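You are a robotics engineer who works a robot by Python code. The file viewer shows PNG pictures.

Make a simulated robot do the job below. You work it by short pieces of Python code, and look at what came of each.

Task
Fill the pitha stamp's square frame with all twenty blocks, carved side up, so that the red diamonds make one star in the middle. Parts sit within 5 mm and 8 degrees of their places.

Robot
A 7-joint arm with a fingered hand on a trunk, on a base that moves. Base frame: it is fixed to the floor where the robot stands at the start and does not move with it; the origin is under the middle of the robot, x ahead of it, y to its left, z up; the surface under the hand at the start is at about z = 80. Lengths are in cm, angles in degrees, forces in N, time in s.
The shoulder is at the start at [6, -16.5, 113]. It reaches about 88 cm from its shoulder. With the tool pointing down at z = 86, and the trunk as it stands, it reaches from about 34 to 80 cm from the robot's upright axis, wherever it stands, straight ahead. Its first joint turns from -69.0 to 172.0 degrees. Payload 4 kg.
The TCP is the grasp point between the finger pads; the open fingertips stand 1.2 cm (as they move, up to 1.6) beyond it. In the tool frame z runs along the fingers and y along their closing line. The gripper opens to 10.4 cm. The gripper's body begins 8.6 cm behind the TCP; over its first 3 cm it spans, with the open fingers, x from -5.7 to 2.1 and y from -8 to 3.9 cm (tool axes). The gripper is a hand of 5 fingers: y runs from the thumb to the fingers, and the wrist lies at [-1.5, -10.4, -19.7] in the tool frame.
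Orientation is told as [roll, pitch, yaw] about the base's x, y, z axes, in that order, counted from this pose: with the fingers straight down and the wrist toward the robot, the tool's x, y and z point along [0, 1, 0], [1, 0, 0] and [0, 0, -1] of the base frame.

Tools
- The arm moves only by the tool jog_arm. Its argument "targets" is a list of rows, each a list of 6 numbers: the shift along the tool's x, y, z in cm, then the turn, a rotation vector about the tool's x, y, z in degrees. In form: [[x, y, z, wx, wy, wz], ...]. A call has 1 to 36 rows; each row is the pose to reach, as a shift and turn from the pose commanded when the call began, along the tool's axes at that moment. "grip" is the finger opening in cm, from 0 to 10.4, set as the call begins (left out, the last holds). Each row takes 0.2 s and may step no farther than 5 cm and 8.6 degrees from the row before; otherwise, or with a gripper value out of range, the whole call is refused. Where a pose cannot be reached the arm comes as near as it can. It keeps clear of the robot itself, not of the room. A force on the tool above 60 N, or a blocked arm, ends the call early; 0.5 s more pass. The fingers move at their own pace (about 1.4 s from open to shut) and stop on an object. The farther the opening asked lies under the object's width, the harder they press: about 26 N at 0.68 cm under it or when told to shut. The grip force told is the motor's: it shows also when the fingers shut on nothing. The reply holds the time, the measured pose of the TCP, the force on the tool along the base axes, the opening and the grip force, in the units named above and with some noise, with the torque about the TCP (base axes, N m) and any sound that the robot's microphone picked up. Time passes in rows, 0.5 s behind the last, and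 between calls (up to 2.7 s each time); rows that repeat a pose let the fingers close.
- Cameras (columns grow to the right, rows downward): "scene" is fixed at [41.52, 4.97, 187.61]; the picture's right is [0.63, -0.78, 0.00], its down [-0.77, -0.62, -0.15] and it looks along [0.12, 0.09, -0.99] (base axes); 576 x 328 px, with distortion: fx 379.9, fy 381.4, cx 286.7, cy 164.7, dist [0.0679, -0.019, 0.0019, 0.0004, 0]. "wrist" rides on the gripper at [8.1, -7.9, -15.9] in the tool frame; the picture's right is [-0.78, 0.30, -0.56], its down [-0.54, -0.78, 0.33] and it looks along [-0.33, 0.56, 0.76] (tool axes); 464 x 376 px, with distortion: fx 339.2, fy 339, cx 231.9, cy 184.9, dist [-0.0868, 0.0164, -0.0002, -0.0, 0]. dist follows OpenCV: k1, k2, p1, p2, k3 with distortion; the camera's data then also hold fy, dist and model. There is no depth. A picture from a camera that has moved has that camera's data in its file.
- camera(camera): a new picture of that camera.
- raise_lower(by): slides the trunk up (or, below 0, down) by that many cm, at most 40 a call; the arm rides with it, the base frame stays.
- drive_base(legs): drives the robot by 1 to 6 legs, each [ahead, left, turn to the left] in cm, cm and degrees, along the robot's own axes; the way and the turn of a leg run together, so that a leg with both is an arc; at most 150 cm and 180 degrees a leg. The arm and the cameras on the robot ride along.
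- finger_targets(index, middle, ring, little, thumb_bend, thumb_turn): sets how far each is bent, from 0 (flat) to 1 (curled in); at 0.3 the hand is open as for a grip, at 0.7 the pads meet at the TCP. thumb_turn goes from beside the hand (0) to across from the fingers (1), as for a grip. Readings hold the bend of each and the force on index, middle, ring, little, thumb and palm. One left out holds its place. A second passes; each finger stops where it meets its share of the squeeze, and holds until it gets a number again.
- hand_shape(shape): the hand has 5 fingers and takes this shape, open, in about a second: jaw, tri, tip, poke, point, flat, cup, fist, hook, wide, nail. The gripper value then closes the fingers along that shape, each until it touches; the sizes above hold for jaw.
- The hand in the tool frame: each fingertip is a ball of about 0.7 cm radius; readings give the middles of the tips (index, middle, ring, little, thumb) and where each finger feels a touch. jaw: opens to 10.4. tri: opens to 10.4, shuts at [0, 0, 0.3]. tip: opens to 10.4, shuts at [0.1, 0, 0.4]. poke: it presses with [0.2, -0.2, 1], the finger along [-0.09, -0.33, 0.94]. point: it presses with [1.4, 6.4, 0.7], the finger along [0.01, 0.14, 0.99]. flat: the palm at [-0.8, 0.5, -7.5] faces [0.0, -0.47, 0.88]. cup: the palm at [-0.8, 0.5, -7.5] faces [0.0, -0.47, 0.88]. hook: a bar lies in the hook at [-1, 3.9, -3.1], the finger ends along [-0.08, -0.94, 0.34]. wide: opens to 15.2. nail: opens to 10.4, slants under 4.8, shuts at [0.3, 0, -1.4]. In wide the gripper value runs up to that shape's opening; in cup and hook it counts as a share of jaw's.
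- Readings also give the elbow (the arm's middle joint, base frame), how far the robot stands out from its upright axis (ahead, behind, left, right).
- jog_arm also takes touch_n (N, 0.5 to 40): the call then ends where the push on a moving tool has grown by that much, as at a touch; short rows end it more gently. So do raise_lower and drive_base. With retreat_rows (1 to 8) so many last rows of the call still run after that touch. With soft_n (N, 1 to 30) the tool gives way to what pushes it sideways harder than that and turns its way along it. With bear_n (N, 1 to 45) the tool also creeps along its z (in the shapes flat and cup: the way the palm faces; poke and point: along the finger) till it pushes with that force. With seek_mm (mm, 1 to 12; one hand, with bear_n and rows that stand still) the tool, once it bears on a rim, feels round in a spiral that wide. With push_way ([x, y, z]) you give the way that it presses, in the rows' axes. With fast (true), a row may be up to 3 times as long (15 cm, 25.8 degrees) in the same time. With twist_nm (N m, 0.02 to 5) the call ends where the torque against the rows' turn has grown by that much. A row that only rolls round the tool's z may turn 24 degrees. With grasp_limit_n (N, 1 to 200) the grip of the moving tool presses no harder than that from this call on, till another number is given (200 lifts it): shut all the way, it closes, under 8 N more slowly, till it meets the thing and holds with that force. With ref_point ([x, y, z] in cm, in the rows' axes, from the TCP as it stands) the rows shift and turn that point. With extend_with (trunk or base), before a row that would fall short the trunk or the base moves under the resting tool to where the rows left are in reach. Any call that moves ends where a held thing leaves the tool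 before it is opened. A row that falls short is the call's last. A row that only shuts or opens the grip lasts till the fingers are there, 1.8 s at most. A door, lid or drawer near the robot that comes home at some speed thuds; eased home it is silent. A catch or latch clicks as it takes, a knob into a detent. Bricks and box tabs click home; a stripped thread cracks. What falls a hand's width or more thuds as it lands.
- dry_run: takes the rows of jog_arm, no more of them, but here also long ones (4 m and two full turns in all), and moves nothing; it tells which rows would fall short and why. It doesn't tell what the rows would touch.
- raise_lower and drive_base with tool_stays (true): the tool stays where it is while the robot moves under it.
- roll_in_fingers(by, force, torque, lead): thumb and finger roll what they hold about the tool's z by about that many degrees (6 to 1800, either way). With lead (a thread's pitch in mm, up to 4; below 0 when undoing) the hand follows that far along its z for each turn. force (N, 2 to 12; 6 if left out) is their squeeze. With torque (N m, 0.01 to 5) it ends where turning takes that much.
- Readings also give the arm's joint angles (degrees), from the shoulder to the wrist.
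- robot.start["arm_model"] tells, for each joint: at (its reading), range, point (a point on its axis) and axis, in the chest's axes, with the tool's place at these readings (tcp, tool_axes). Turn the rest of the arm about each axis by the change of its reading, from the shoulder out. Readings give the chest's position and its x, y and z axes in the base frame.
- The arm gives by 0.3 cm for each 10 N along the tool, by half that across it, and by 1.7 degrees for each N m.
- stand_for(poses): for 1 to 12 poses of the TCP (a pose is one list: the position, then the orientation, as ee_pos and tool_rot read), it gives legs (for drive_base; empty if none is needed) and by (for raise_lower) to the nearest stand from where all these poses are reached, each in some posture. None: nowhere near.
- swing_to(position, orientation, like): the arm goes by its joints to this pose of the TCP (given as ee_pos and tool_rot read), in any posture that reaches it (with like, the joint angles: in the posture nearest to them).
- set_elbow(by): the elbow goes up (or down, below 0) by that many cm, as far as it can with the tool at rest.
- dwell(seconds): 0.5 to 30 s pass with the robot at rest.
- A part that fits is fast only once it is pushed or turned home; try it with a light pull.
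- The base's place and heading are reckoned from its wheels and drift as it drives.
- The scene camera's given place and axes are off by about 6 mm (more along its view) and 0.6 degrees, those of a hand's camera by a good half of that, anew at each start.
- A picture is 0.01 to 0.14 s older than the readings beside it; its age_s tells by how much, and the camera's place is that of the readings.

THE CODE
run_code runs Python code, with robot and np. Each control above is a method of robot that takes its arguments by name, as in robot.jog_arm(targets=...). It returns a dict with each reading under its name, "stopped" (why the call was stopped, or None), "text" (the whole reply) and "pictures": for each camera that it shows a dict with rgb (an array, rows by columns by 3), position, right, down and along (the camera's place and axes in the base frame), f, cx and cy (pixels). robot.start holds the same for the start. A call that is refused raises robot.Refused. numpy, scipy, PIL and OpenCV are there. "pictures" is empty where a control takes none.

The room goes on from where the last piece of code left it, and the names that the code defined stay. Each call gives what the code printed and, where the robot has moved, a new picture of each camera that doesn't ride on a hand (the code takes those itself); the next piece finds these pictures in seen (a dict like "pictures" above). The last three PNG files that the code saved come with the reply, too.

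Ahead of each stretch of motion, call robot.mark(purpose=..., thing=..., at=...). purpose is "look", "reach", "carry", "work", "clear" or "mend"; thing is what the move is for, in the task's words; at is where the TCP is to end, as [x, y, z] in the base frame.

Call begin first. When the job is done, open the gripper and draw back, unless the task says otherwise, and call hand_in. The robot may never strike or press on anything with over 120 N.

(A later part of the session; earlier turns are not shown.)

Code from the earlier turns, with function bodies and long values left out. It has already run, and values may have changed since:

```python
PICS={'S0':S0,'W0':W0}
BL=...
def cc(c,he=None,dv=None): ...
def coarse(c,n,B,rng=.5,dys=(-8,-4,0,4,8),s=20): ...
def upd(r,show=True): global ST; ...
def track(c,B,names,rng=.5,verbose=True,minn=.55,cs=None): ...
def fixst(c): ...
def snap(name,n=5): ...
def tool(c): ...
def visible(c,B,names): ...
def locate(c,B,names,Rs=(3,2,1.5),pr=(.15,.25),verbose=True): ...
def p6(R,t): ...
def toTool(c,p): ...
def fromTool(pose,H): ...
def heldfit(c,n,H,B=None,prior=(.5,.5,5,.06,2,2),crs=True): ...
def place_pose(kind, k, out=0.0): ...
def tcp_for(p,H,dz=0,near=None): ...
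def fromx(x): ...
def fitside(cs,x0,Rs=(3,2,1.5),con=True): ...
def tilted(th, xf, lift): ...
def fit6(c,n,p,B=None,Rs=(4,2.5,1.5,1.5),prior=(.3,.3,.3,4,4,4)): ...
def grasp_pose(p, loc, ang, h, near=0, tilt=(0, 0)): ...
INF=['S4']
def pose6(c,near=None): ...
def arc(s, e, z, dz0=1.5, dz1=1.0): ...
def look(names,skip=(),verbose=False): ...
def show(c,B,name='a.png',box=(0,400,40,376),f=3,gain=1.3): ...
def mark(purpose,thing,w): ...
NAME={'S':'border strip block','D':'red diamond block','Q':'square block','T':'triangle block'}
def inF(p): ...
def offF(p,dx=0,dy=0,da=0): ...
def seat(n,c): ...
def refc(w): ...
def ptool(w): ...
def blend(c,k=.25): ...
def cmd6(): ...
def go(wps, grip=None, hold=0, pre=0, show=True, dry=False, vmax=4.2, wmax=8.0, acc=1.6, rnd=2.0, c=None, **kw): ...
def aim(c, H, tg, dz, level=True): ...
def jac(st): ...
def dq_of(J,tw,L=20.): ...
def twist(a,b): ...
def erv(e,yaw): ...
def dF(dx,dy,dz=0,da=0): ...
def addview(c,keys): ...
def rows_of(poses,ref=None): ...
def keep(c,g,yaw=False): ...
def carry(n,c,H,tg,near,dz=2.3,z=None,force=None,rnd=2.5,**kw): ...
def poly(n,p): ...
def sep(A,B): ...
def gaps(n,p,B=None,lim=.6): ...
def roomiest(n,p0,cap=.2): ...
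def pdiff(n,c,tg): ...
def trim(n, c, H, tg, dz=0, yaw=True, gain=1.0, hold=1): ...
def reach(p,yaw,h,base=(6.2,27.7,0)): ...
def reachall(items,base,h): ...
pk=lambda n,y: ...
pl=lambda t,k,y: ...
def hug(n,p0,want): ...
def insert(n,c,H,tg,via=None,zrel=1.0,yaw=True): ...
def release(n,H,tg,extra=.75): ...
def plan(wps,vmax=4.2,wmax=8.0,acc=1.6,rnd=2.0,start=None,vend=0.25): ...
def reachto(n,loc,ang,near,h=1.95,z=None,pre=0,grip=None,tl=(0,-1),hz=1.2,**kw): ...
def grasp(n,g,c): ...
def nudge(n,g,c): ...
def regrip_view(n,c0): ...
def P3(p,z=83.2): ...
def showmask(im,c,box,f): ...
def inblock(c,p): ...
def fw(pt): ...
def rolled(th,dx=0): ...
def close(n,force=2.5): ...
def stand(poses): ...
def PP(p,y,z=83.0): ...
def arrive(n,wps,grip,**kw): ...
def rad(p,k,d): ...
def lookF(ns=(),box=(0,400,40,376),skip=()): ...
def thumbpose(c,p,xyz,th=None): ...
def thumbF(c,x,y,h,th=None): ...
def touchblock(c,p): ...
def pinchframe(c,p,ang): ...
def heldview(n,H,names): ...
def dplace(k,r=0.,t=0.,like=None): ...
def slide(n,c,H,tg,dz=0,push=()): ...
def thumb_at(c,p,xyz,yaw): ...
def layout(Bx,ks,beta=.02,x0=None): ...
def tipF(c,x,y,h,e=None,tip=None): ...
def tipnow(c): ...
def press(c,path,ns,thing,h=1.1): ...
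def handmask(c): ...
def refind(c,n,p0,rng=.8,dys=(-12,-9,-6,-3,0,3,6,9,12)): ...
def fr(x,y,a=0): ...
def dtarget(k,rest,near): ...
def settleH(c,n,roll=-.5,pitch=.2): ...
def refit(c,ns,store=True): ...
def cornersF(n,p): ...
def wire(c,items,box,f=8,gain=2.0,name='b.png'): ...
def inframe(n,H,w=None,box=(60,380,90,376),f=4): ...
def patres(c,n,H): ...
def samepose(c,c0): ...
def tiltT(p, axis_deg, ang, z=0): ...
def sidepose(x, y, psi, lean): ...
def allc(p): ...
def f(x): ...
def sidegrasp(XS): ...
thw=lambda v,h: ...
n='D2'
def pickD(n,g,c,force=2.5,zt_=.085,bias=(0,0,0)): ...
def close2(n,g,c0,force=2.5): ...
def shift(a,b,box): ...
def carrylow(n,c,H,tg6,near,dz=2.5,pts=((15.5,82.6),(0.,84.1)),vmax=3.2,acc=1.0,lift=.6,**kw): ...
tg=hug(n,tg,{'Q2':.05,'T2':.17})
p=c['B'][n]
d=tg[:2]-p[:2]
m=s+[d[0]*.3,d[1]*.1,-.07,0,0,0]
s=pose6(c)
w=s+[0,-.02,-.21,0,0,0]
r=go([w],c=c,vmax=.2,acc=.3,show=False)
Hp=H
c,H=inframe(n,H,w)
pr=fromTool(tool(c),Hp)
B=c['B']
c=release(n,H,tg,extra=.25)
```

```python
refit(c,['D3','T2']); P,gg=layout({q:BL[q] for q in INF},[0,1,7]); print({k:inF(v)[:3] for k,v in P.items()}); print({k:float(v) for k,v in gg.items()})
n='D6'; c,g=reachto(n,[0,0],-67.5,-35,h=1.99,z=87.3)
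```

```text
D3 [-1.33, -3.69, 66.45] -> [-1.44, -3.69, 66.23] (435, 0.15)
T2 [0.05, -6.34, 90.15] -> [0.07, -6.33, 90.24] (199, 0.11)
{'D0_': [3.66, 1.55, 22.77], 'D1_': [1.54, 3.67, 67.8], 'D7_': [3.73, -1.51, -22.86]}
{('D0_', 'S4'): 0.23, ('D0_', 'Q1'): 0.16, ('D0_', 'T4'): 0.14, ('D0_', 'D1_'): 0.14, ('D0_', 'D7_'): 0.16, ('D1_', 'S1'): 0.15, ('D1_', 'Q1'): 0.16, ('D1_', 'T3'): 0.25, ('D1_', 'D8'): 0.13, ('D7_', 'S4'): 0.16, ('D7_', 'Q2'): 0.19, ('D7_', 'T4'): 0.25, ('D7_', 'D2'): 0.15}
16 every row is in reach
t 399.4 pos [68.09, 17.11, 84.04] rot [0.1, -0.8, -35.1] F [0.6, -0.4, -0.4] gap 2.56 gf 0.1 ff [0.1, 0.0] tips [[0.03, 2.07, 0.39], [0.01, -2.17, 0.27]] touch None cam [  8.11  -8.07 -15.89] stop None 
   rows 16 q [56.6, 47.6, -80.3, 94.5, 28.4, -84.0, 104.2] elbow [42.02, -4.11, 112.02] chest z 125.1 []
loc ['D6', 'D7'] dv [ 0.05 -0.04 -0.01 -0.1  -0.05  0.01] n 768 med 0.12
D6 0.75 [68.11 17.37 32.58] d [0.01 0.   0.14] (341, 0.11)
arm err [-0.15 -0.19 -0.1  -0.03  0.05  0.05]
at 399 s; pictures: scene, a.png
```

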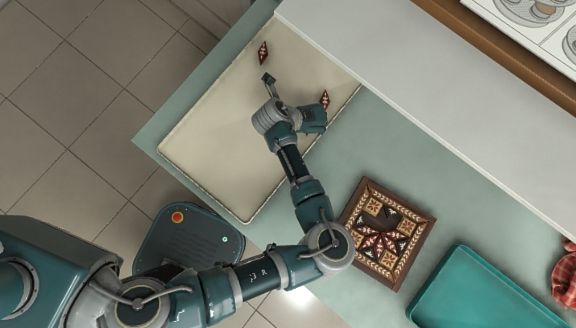

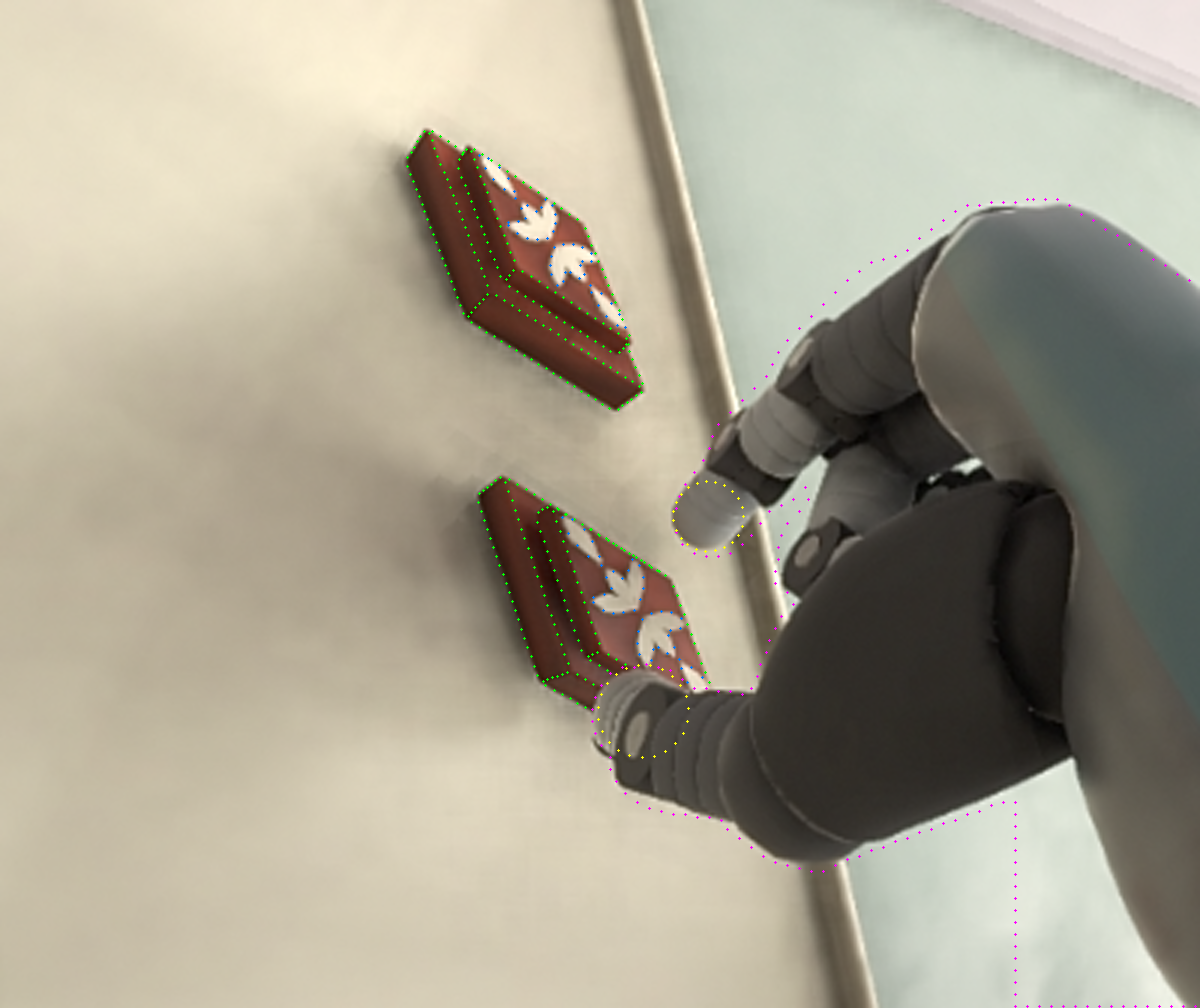

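```python
c,H=pickD(n,g,c,zt_=.07)
```

```text
before closing [[0.84, -1.92, 2.16], [-0.79, 1.99, 2.2]] ff [0.0, 0.0] err [-0.01  0.06  0.17  0.01 -0.04 -0.  ] dv [ 0.03  0.02  0.02 -0.1  -0.08 -0.03]
err [-0.01  0.06  0.17  0.    0.    0.  ]
nudged [[0.81, -2.04, 1.98], [-0.83, 1.87, 2.02]] ff [0.0, 0.0] err [ 0.02 -0.06 -0.01 -0.02  0.   -0.03]
t 401.8 pos [68.13, 17.24, 83.03] rot [0.1, -0.8, -35.1] F [0.5, -0.5, 0.1] gap 1.63 gf 2.4 ff [3.1, 3.0] tips [[0.05, 1.52, 0.45], [0.07, -1.86, 0.23]] touch [[0.03, 1.01, 0.47], None, None, None, [0.02, -1.24, 0.37]] cam [  8.14  -7.94 -15.75] stop None 
GRIP gap 1.63 sep 2.18 index z 0.45 bend [0.63, 0.95, 0.97, 0.98, 0.62, 1.0] ok
D6 0.68 [68.07 17.38 32.98] d [-0.04  0.01  0.4 ] (280, 0.14)
fit6 D6 [-0.01  0.03  0.01  0.79  0.25 -0.04] 281 0.11
H [ 0.067 -0.216  2.319] [[1.68, -0.0, 1.92], [-1.71, 0.02, 2.04]]
at 402 s; pictures: scene, a.png
```

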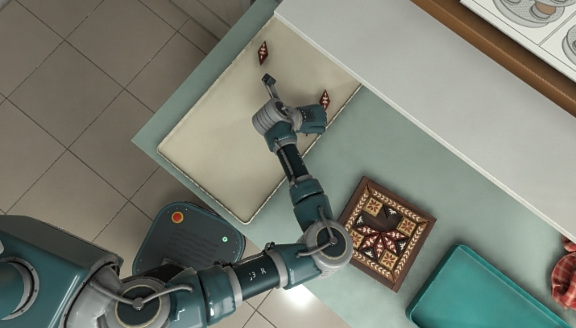

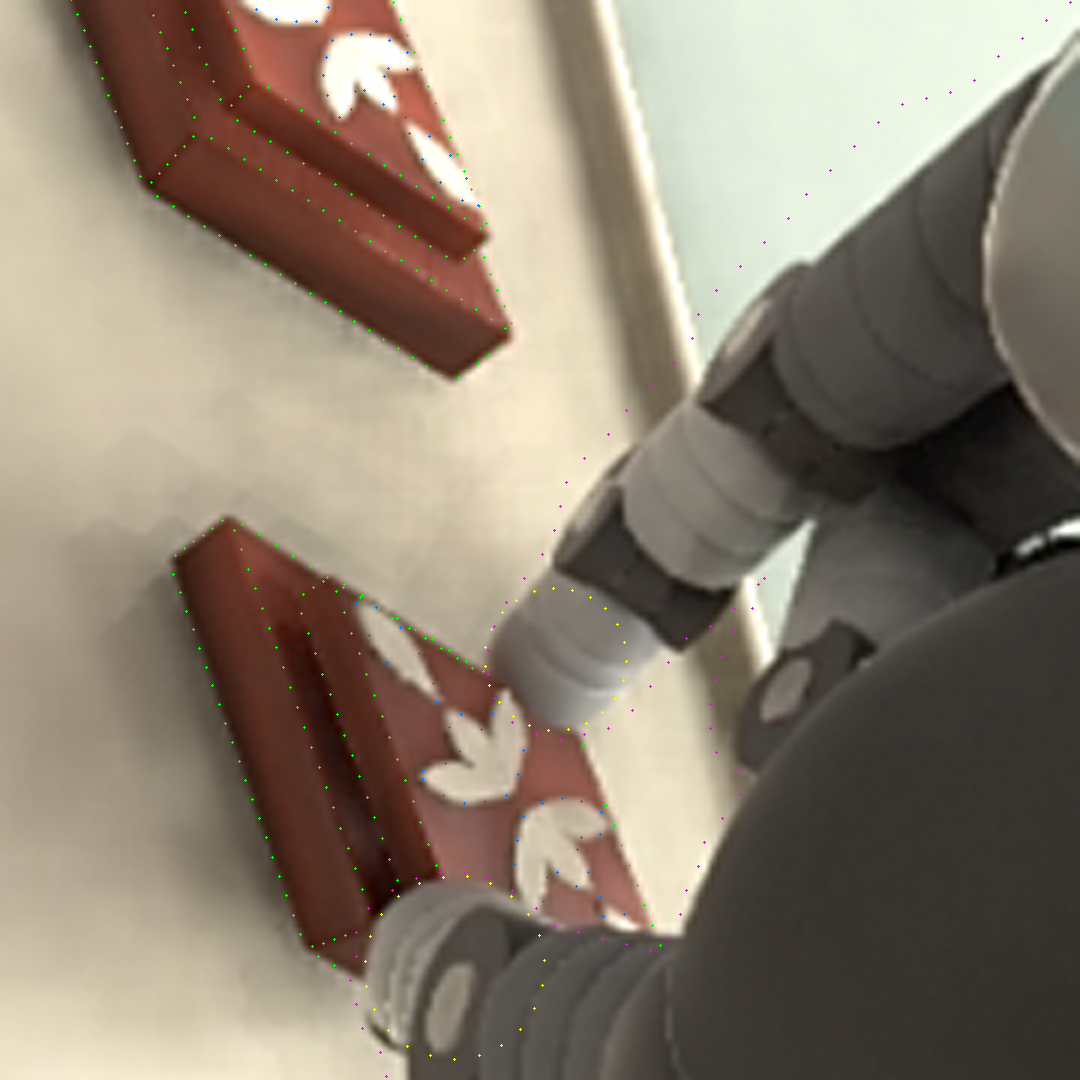

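```python
near=-82.5; tg=dtarget(7,[0,1],near); tg=hug(n,tg,{'Q2':.18,'D2':.19,'T4':.21}); print(inF(tg),gaps(n,tg))
c,H=carrylow(n,c,H,tg,near,dz=2.45,pts=((14.,82.9),(0.,84.1)),lift=1.3); print(gaps(n,c['B'][n]),pdiff(n,c,tg)); print(cornersF(n,c['B'][n]).tolist()); refit(c,['D2','D3','T4','Q2','Q1'],store=False)
```

```text
[3.8, -1.52, -22.86, 0.0, 0.0, 0.0] {'S4': 0.097, 'Q2': 0.18, 'T4': 0.213, 'D8': 0.357, 'D5': 0.321, 'D4': 0.529, 'D3': 0.342, 'D2': 0.193}
16 every row is in reach
t 405.4 pos [60.16, -18.42, 86.11] rot [-0.6, -1.3, -83.4] F [-0.3, -0.3, -0.7] gap 1.64 gf 2.8 ff [3.1, 3.1] tips [[0.05, 1.52, 0.45], [0.07, -1.86, 0.23]] touch [[-0.01, 1.01, 0.51], None, None, None, [-0.01, -1.22, 0.29]] cam [  8.03  -7.86 -15.79] stop None 
   rows 17 q [43.7, 79.8, -70.0, 88.7, 45.5, -80.3, 118.9] elbow [30.37, -16.84, 119.84] chest z 125.24 []
pattern res 0.21 85
fit6 D6 [ 0.02  0.01  0.    0.48 -0.1  -0.05] 272 0.12
pose [3.64, -1.8, -22.84, 2.43, 0.75, 0.29] tips [[0.62, -1.56, 1.93], [-0.63, 1.59, 2.03]] slip [ 0.018 -0.012 -0.002] [0.5 0.2 0. ]
arm err [-0.13 -0.33 -0.02 -0.14  0.34  0.07]
{'S4': 0.252, 'Q2': -0.099, 'T4': 0.521, 'D8': 0.551, 'D5': 0.393, 'D4': 0.415, 'D3': 0.129, 'D2': -0.115} [ 0.11700224  0.30205453 -0.01793381]
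[[7.09, -3.25, 2.41], [4.24, -0.37, 2.45], [0.2, -0.35, 2.45], [3.04, -3.23, 2.41]]
D2 [1.55, -3.6, 112.01] -> [1.56, -3.6, 111.32] (67, 0.17)
D3 [-1.44, -3.69, 66.23] -> [-1.45, -3.7, 64.95] (48, 0.09)
T4 [6.37, 0.14, -179.73] -> [6.36, 0.17, -179.79] (306, 0.09)
Q2 [5.22, -5.2, -0.13] -> [5.23, -5.21, -0.1] (262, 0.15)
Q1 [5.18, 5.2, -0.19] -> [5.2, 5.19, -0.03] (219, 0.17)
at 405 s; pictures: scene, a.png
```

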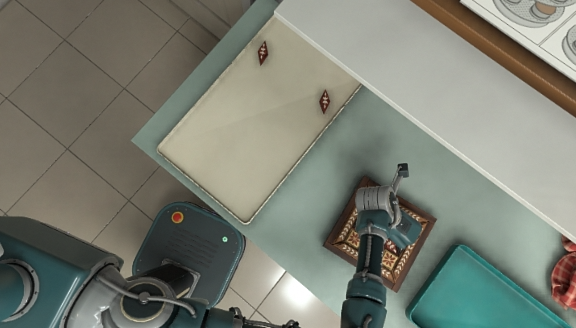

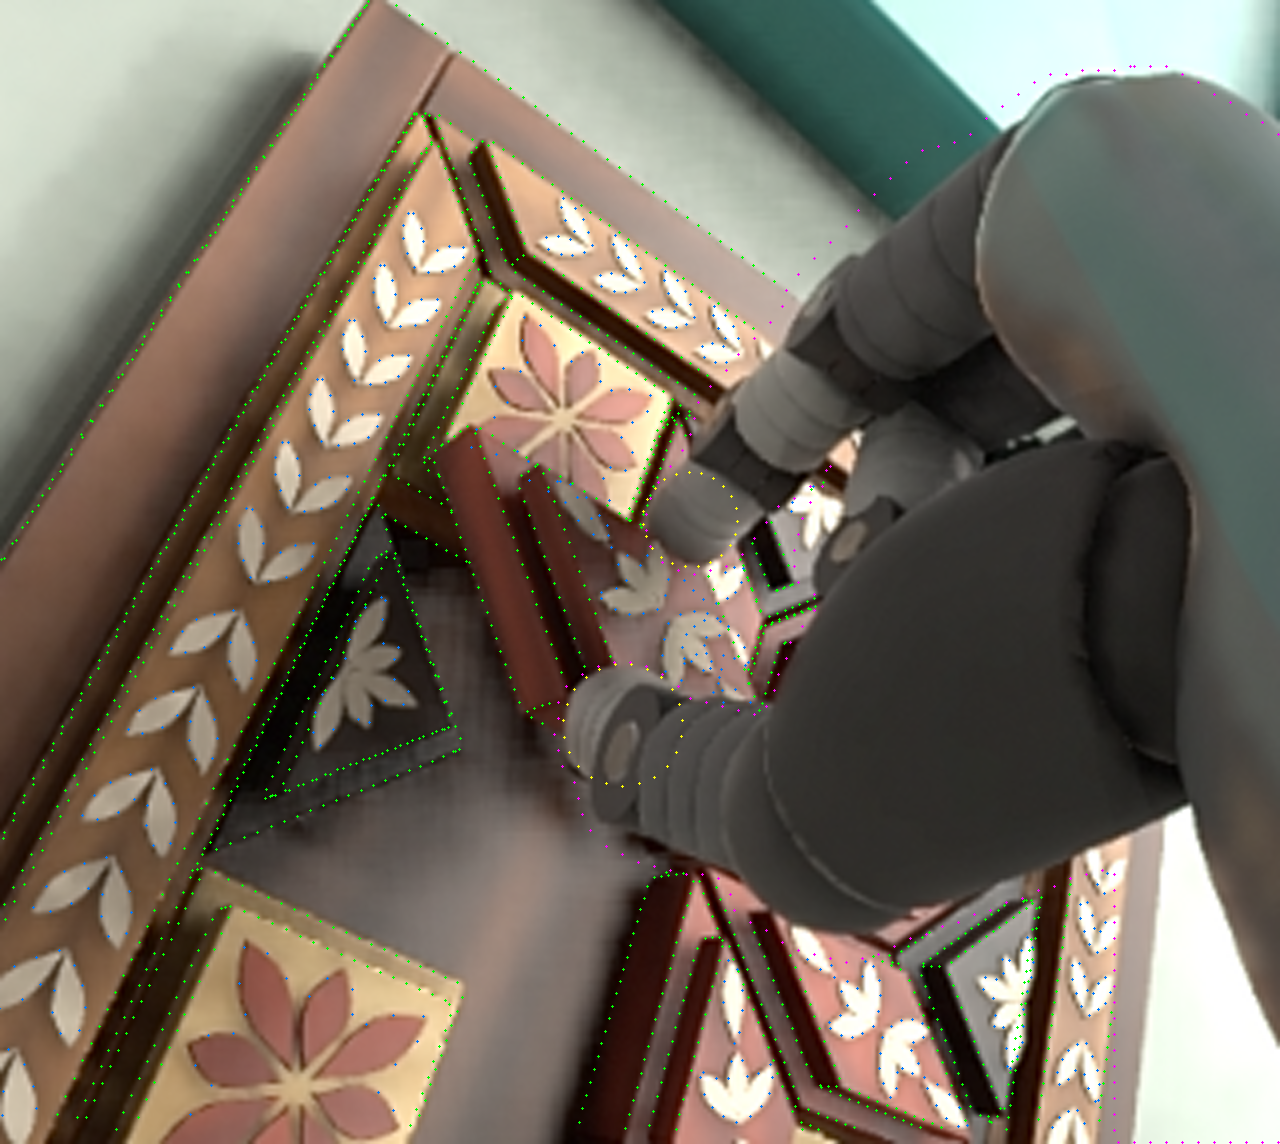

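```python
print({q:inF(BL[q])[:3] for q in INF}); refit(c,['T4','Q2'])
tg=hug(n,tg,{'Q2':.22,'D2':.21,'T4':.21}); print(inF(tg),gaps(n,tg))
c,H=trim(n,c,H,tg,dz=-.85,yaw=False,hold=0); print(cornersF(n,c['B'][n]).tolist())
```

```text
{'S4': [8.49, -0.06, 0.0], 'S1': [-0.03, 8.43, 90.03], 'S3': [-0.01, -8.45, -90.23], 'S2': [-8.44, -0.14, 179.95], 'Q1': [5.18, 5.2, -0.19], 'Q2': [5.22, -5.2, -0.13], 'Q4': [-5.07, -5.22, -0.02], 'Q3': [-5.12, 5.2, 0.23], 'T4': [6.37, 0.14, -179.73], 'T3': [-0.11, 6.31, -89.63], 'T1': [-6.29, -0.04, -0.45], 'D8': [-1.48, 3.64, -66.85], 'T2': [0.07, -6.33, 90.24], 'D5': [-3.68, 1.41, -21.53], 'D4': [-3.71, -1.63, 22.26], 'D3': [-1.44, -3.69, 66.23], 'D2': [1.55, -3.6, 112.01]}
T4 [6.37, 0.14, -179.73] -> [6.36, 0.17, -179.79] (306, 0.09)
Q2 [5.22, -5.2, -0.13] -> [5.23, -5.21, -0.1] (262, 0.15)
[3.79, -1.5, -22.86, 0.0, 0.0, 0.0] {'S4': 0.099, 'Q2': 0.22, 'T4': 0.209, 'D8': 0.355, 'D5': 0.337, 'D4': 0.545, 'D3': 0.358, 'D2': 0.209}
t 406.3 F [-0.3, 0.2, -0.1] ff [3.1, 3.0] gap 1.64 step [ 0.11  0.33 -0.85  0.    0.    0.  ]
pattern res 0.21 85
fit6 D6 [-0.01 -0.   -0.    0.05  0.19 -0.23] 266 0.11
pose [3.75, -1.38, -22.99, 1.55, 0.67, 0.47] tips [[0.63, -1.55, 1.93], [-0.64, 1.59, 2.02]] slip [-0.01  -0.     0.001] [ 0.1 -0.2  0.2]
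arm err [-0.04  0.11 -0.03 -0.02 -0.08  0.08]
gaps {'S4': 0.143, 'Q2': 0.331, 'T4': 0.15, 'D8': 0.319, 'D5': 0.401, 'D3': 0.422, 'D2': 0.272} off [ 0.05 -0.11  0.13]
[[7.2, -2.84, 1.52], [4.36, 0.05, 1.57], [0.31, 0.08, 1.58], [3.15, -2.8, 1.53]]
at 406 s; pictures: scene, a.png
```

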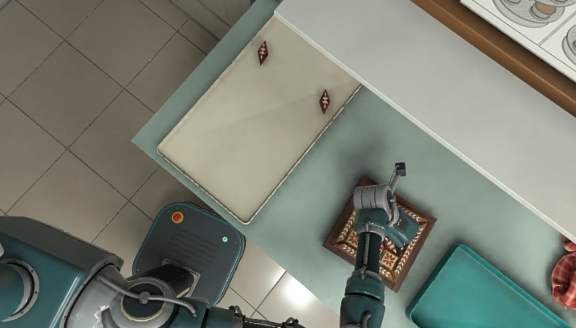

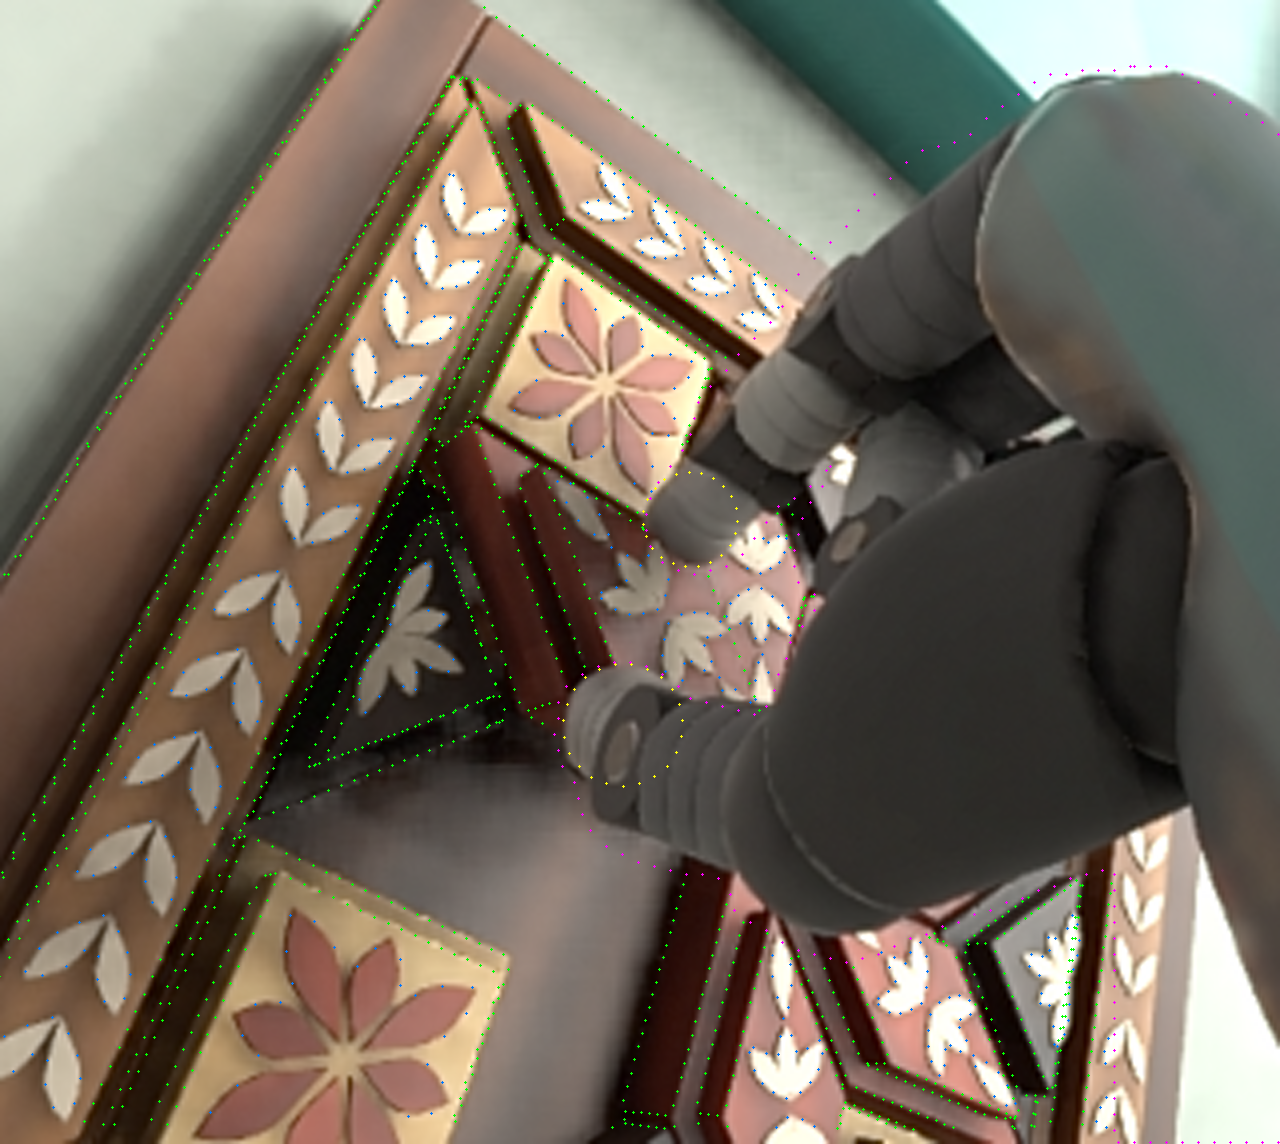

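```python
t2=hug(n,tg,{'Q2':.17,'D2':.19,'T4':.23}); print(inF(t2),gaps(n,t2))
c,H=insert(n,c,H,t2,via=tg,zrel=1.2,yaw=False); print(cornersF(n,c['B'][n]).tolist())
```

```text
[3.82, -1.55, -22.86, 0.0, 0.0, 0.0] {'S4': 0.079, 'Q2': 0.17, 'T4': 0.229, 'D8': 0.375, 'D5': 0.317, 'D4': 0.525, 'D3': 0.339, 'D2': 0.189}
t 407.2 F [0.7, -0.4, -0.6] ff [3.1, 3.0] gap 1.64 touch [[0.05, 1.01, 0.48], [0.05, -1.25, 0.4]]
pattern res 0.21 85
fit6 D6 [-0.01  0.01 -0.    0.14  0.32 -0.15] 263 0.1
pose [3.76, -1.62, -23.19, 1.25, 0.74, 0.79] tips [[0.64, -1.55, 1.94], [-0.64, 1.59, 2.02]] slip [-0.013 -0.007  0.001] [ 0.2 -0.3  0.1]
arm err [-0.03 -0.09  0.05  0.03  0.01 -0.04]
gaps {'S4': 0.139, 'Q2': 0.081, 'T4': 0.312, 'D8': 0.341, 'D5': 0.254, 'D4': 0.461, 'D3': 0.273, 'D2': 0.109} off [0.04 0.08 0.32]
[[7.2, -3.09, 1.19], [4.37, -0.19, 1.27], [0.33, -0.14, 1.3], [3.15, -3.04, 1.23]]
at 407 s; pictures: scene, a.png
```

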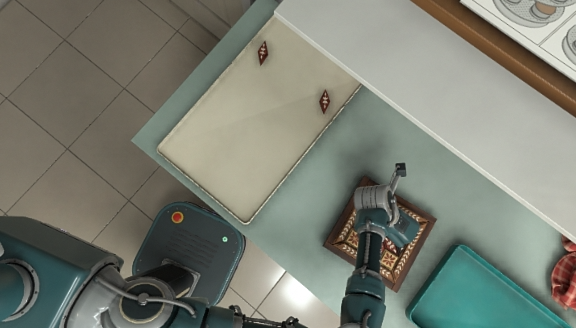

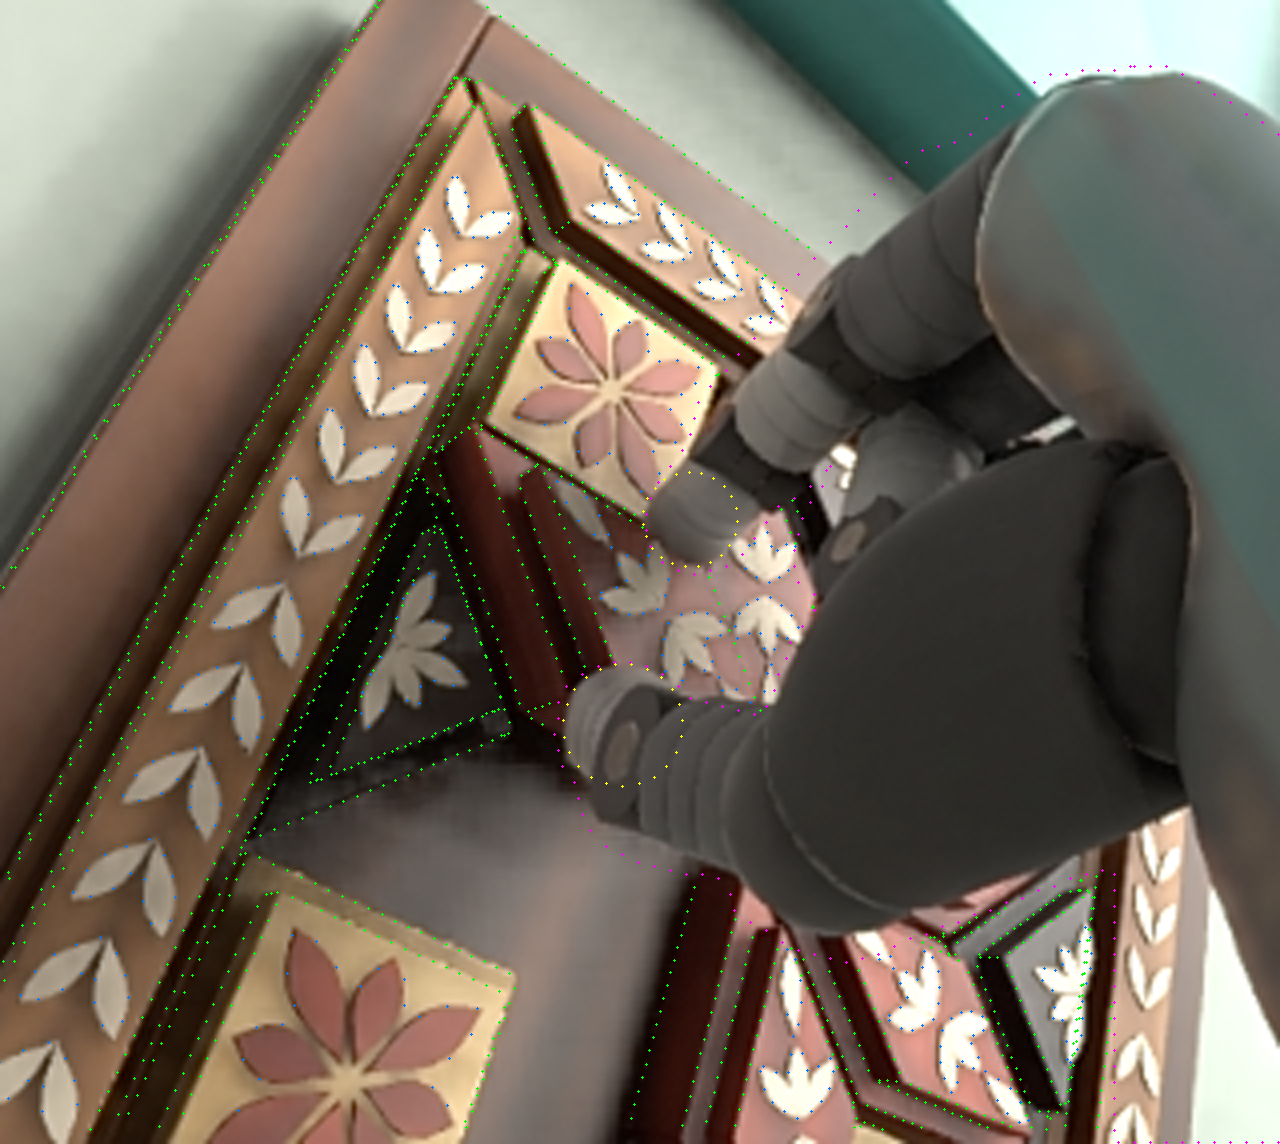

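```python
mark('clear',NAME['D'],cmd6()); c=release(n,H,t2,extra=.25); refit(c,['D2','Q2','T4'],store=False)
```

```text
fit6 D6 [-0.01  0.01 -0.    0.33  0.17 -0.15] 233 0.09
t 408.5 landed 0.72 [3.79, -1.54, -22.77, 0.0, 0.0, 0.0] (229, 0.1) 6dof [3.79, -1.53, -22.92, -0.0, 0.27, 0.26] gaps {'S4': 0.1, 'Q2': 0.185, 'T4': 0.241, 'D8': 0.348, 'D5': 0.3, 'D4': 0.508, 'D3': 0.322, 'D2': 0.172} ff [0.1, 0.0] []
D2 [1.55, -3.6, 112.01] -> [1.56, -3.6, 111.64] (127, 0.14)
Q2 [5.23, -5.21, -0.1] -> [5.24, -5.21, 0.03] (300, 0.14)
T4 [6.36, 0.17, -179.79] -> [6.36, 0.16, -179.56] (310, 0.11)
at 409 s; pictures: scene, a.png
```

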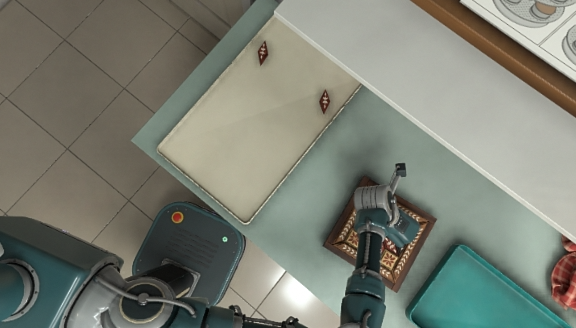

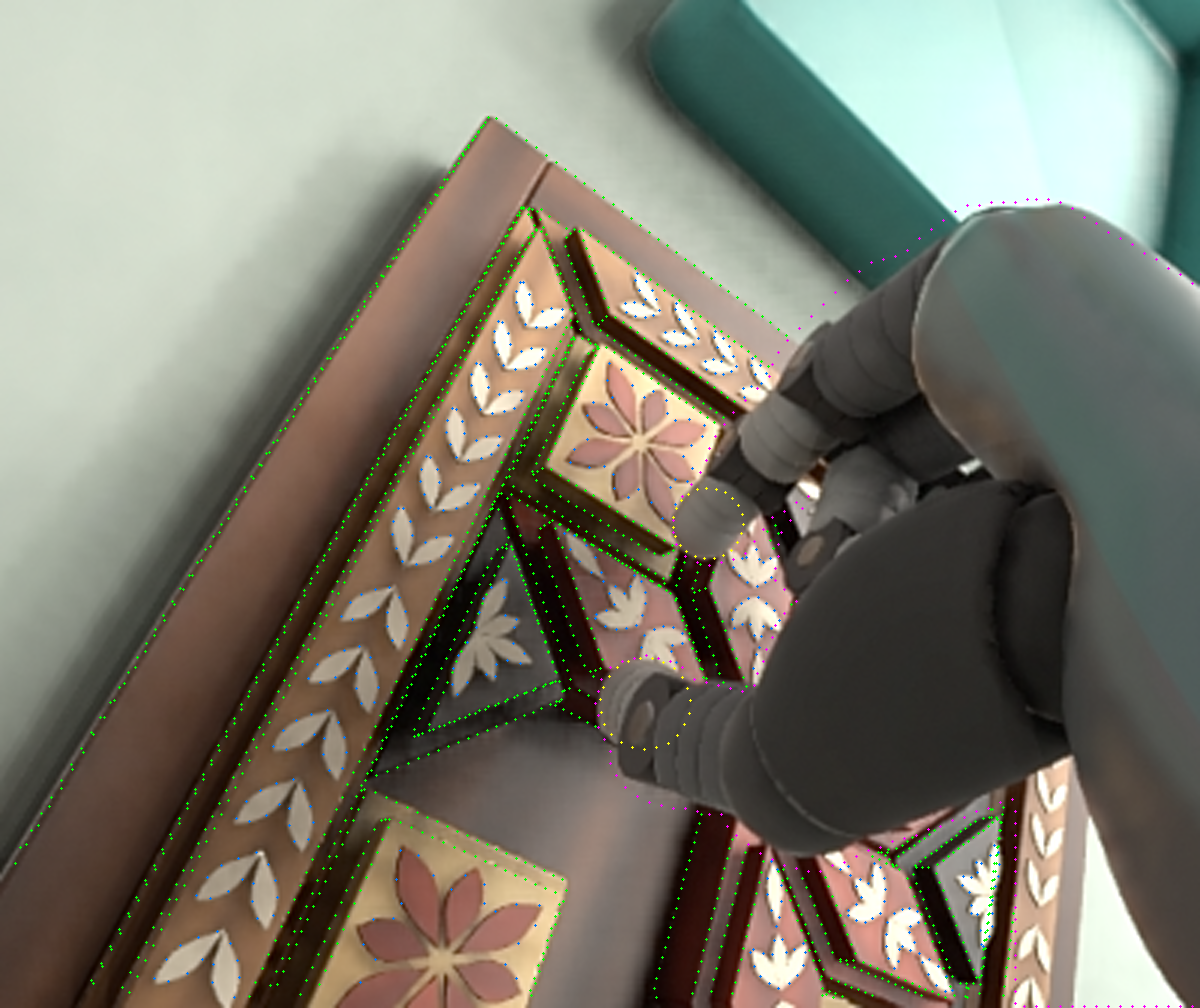

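```python
P,gg=layout({q:BL[q] for q in INF},[0,1]); print({k:inF(v)[:3] for k,v in P.items()}); print({k:float(v) for k,v in gg.items()})
n='D7'; c,g=reachto(n,[0,0],-67.5,-35,h=1.99,z=87.3)
```

```text
{'D0_': [3.61, 1.53, 22.98], 'D1_': [1.52, 3.67, 67.98]}
{('D0_', 'S4'): 0.29, ('D0_', 'Q1'): 0.17, ('D0_', 'T4'): 0.13, ('D0_', 'D6'): 0.16, ('D0_', 'D1_'): 0.13, ('D1_', 'S1'): 0.14, ('D1_', 'Q1'): 0.17, ('D1_', 'T3'): 0.23, ('D1_', 'D8'): 0.13}
15 every row is in reach
t 411.9 pos [76.13, 17.51, 84.36] rot [-0.2, -1.1, -32.8] F [0.4, -0.2, -0.6] gap 2.9 gf 0.0 ff [0.0, 0.0] tips [[-0.03, 2.24, 0.39], [-0.01, -2.23, 0.28]] touch None cam [  8.25  -7.91 -15.74] stop None 
   rows 15 q [60.2, 39.7, -78.0, 74.7, 30.3, -75.1, 92.3] elbow [44.57, 0.01, 111.73] chest z 125.23 []
loc ['D7'] dv [ 0.1  -0.07 -0.06 -0.06 -0.05 -0.09] n 323 med 0.11
D7 0.78 [76.23 17.73 35.26] d [ 0.   -0.    0.17] (326, 0.1)
arm err [ 0.05 -0.14  0.01 -0.16 -0.24 -0.43]
at 412 s; pictures: scene, a.png
```

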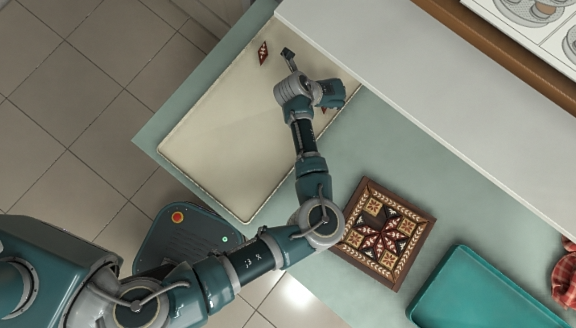

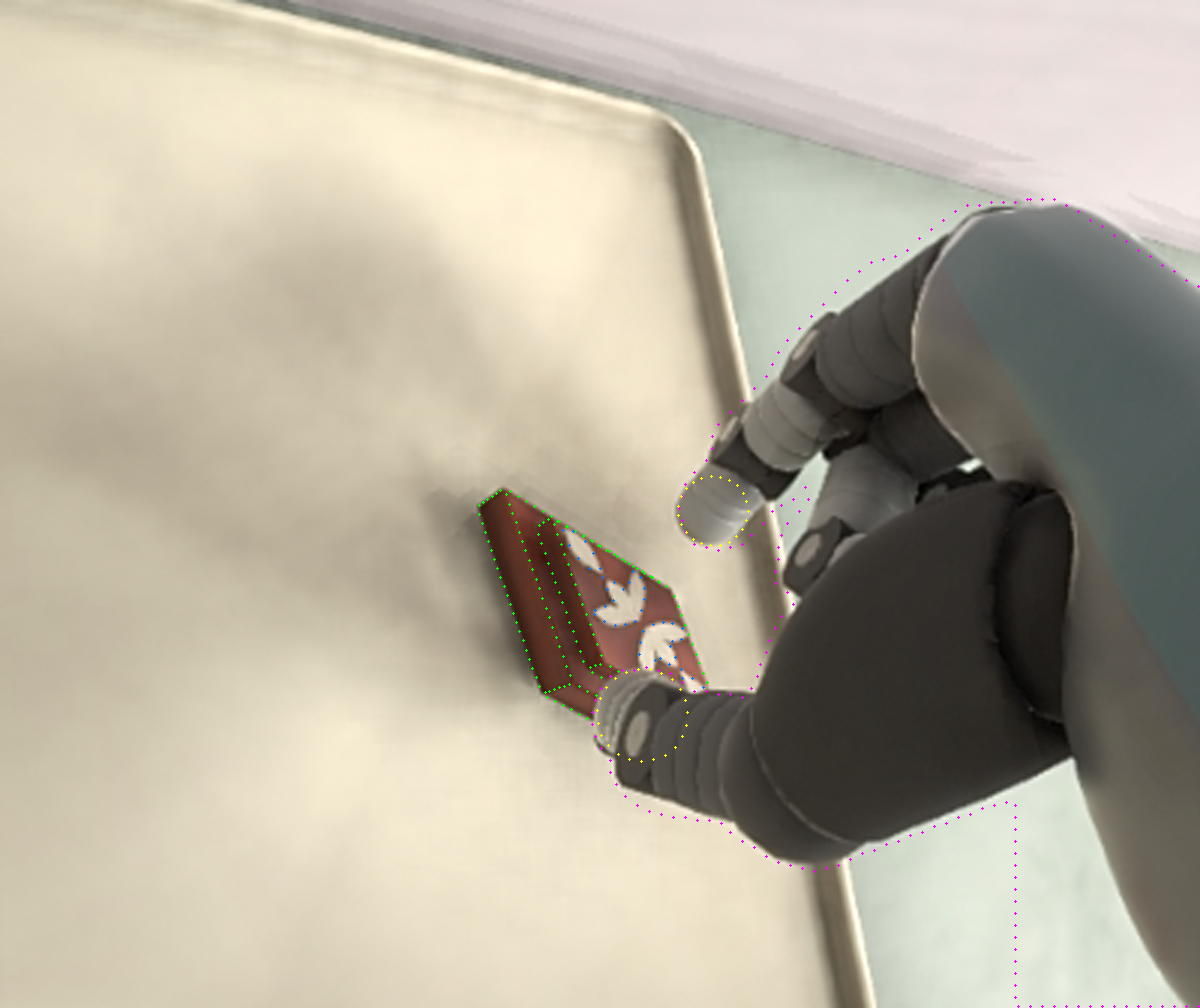

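```python
byt={v['st']['time']:v for v in PICS.values() if 'st' in v}
for t,nm in ((316.5,'D5'),(329.4,'D4'),(343.8,'D3'),(359.8,'D2'),(377.7,'D2'),(381.0,'D2'),(383.8,'D2'))+tuple((t,'D6') for t in byt if 400<t<401.5):
    q=byt[t]; q2=dict(q); locate(q2,q['B'],[nm],verbose=False); print(t,nm,(pose6(q2)-pose6(q)).round(2),(q['st']['ee_pos']-pose6(q)[:3]).round(2))
```

```text
316.5 D5 [-0.01  0.08  0.11 -0.12  0.26 -0.18] [0.   0.15 0.21]
329.4 D4 [-0.01  0.03  0.05 -0.1   0.11 -0.1 ] [-0.02  0.04  0.15]
343.8 D3 [-0.01  0.01  0.03 -0.03  0.17 -0.05] [-0.08  0.01  0.06]
359.8 D2 [ 0.    0.   -0.   -0.13  0.09 -0.01] [-0.15  0.02 -0.02]
377.7 D2 [ 0.   -0.02 -0.03 -0.04  0.12 -0.06] [ 0.06 -0.01 -0.06]
381.0 D2 [-0.    0.01  0.02 -0.   -0.03 -0.1 ] [0.04 0.06 0.04]
383.8 D2 [ 0.    0.01  0.02  0.03 -0.02 -0.06] [0.03 0.06 0.04]
400.3 D6 [ 0.   -0.03 -0.04  0.    0.08  0.01] [-0.03 -0.02 -0.02]
400.7 D6 [ 0.   -0.03 -0.04  0.02  0.06  0.  ] [-0.05 -0.02 -0.02]
at 412 s; pictures: none, as the robot has not moved
```

```python
c,H=pickD(n,g,c,zt_=.07)
```

```text
before closing [[0.77, -2.19, 1.94], [-0.88, 1.96, 1.96]] ff [0.1, 0.1] err [-0.01 -0.04 -0.06 -0.09  0.06  0.09] dv [ 0.01  0.02 -0.05 -0.04 -0.05 -0.08]
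err [-0.01 -0.04 -0.06  0.    0.    0.  ]
t 414.1 pos [76.16, 17.66, 83.04] rot [-0.2, -1.1, -32.8] F [-0.3, 0.4, 1.3] gap 1.73 gf 2.3 ff [3.1, 3.0] tips [[0.03, 1.7, 0.41], [0.05, -1.46, 0.3]] touch [[-0.07, 1.2, 0.44], None, None, None, [0.03, -0.9, 0.42]] cam [  8.14  -7.81 -15.81] stop None 
GRIP gap 1.73 sep 1.96 index z 0.41 bend [0.61, 0.95, 0.98, 0.99, 0.65, 1.0] ok
D7 0.73 [76.35 17.62 34.4 ] d [ 0.12 -0.11 -0.86] (250, 0.1)
fit6 D7 [ 0.01 -0.   -0.01  0.12 -0.36  0.24] 254 0.1
H [0.064 0.044 2.288] [[1.63, -0.03, 1.91], [-1.54, 0.01, 1.96]]
at 414 s; pictures: scene, a.png
```

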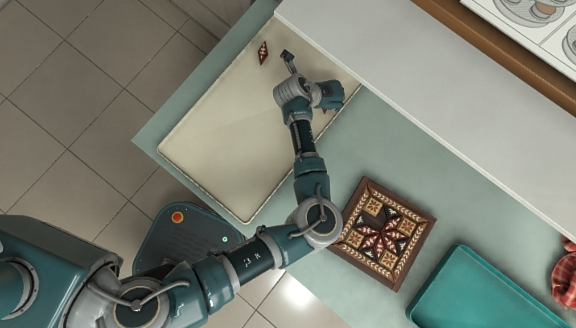

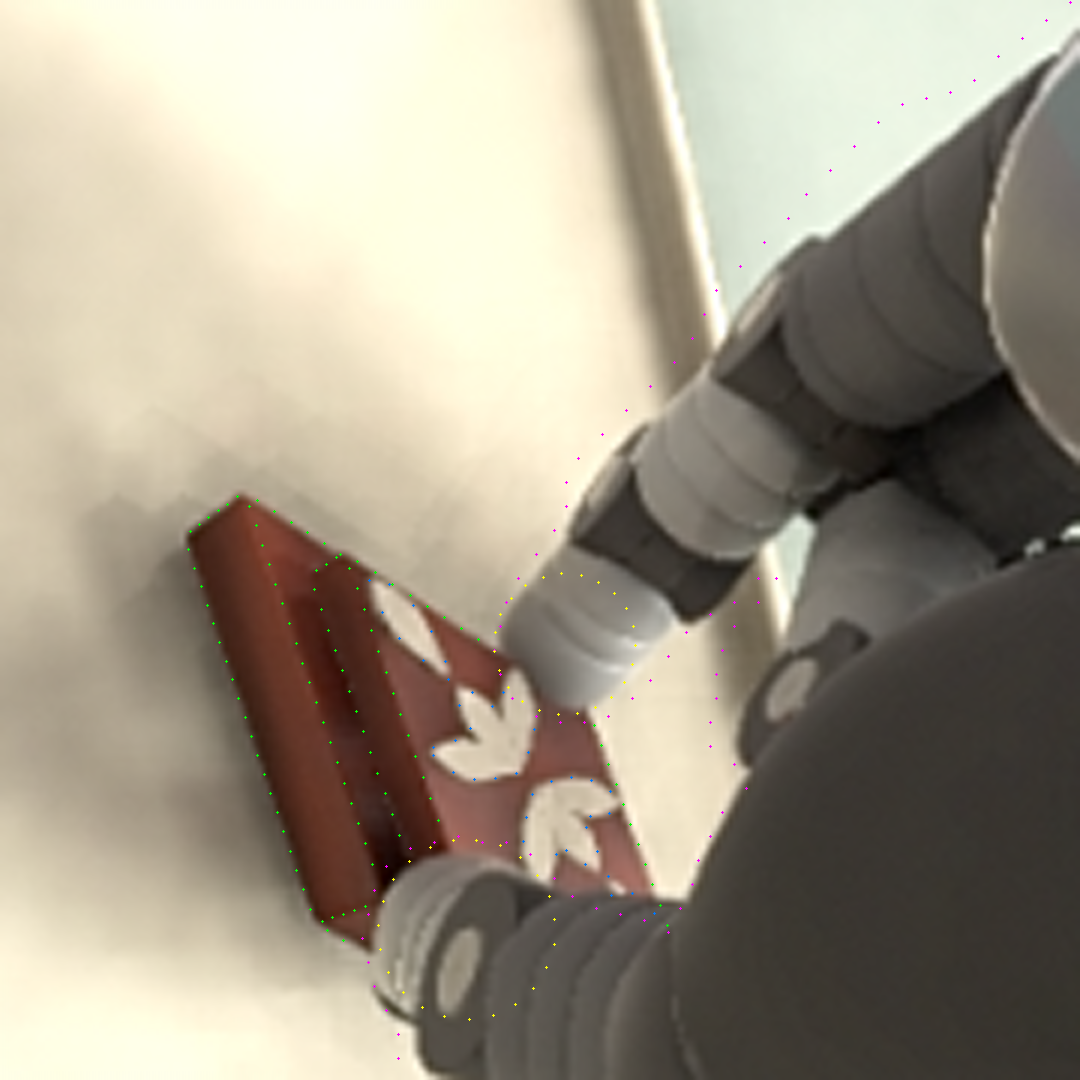

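```python
H=(H[0],H[1]+[-.015,.015,.03]); near=-37.5; tg=dtarget(0,[1],near); tg[2]=BL['F'][2]+22.5; tg=hug(n,tg,{'Q1':.165,'D6':.165,'T4':.17}); print(inF(tg),gaps(n,tg))
c,H=carrylow(n,c,H,tg,near,dz=2.45,pts=((14.,82.9),(1.,84.1)),lift=1.3); print(gaps(n,c['B'][n]),pdiff(n,c,tg)); print(cornersF(n,c['B'][n]).tolist()); refit(c,['D6','T4','Q1','T3','D8'],store=False)
```

```text
[3.55, 1.53, 22.5, 0.0, 0.0, 0.0] {'S4': 0.338, 'Q1': 0.19, 'T4': 0.17, 'D8': 0.143, 'D5': 0.251, 'D4': 0.312, 'D3': 0.37, 'D2': 0.234, 'D6': 0.19}
16 every row is in reach
t 417.6 pos [59.16, -15.06, 86.06] rot [-0.4, -0.8, -37.3] F [0.2, -0.6, 0.3] gap 1.72 gf 2.4 ff [2.9, 2.8] tips [[0.03, 1.7, 0.41], [0.05, -1.46, 0.3]] touch [[0.08, 1.29, 0.44], None, None, None, [-0.02, -0.86, 0.48]] cam [  8.17  -7.77 -15.92] stop None 
   rows 17 q [42.8, 91.8, -78.8, 101.8, 34.5, -47.9, 95.9] elbow [25.42, -19.11, 124.52] chest z 124.99 []
pattern res 0.19 78
fit6 D7 [ 0.02  0.02  0.    0.24 -0.63  0.82] 272 0.09
pose [3.33, 1.42, 23.46, 2.42, 0.18, -0.74] tips [[0.59, -1.5, 1.92], [-0.56, 1.44, 2.0]] slip [ 0.027  0.008 -0.004] [-0.4  0.6 -0.8]
arm err [-0.22 -0.17 -0.04  0.18  0.24  0.14]
{'S4': 0.577, 'Q1': 0.246, 'T4': 0.253, 'D8': 0.125, 'D5': 0.149, 'D4': 0.141, 'D3': 0.203, 'D2': 0.068, 'D6': 0.028} [ 0.20026422  0.14212159 -0.95947543]
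[[6.76, 2.91, 2.47], [2.72, 2.84, 2.42], [-0.1, -0.07, 2.37], [3.95, -0.0, 2.41]]
D6 [3.79, -1.54, -22.77] -> [3.78, -1.54, -22.5] (79, 0.08)
T4 [6.36, 0.17, -179.79] -> [6.37, 0.16, -179.83] (185, 0.15)
Q1 [5.18, 5.2, -0.19] -> [5.18, 5.2, -0.09] (428, 0.13)
T3 [-0.11, 6.31, -89.63] -> [-0.1, 6.32, -89.04] (247, 0.23)
D8 [-1.48, 3.64, -66.85] -> [-1.48, 3.64, -67.0] (368, 0.14)
at 418 s; pictures: scene, a.png
```

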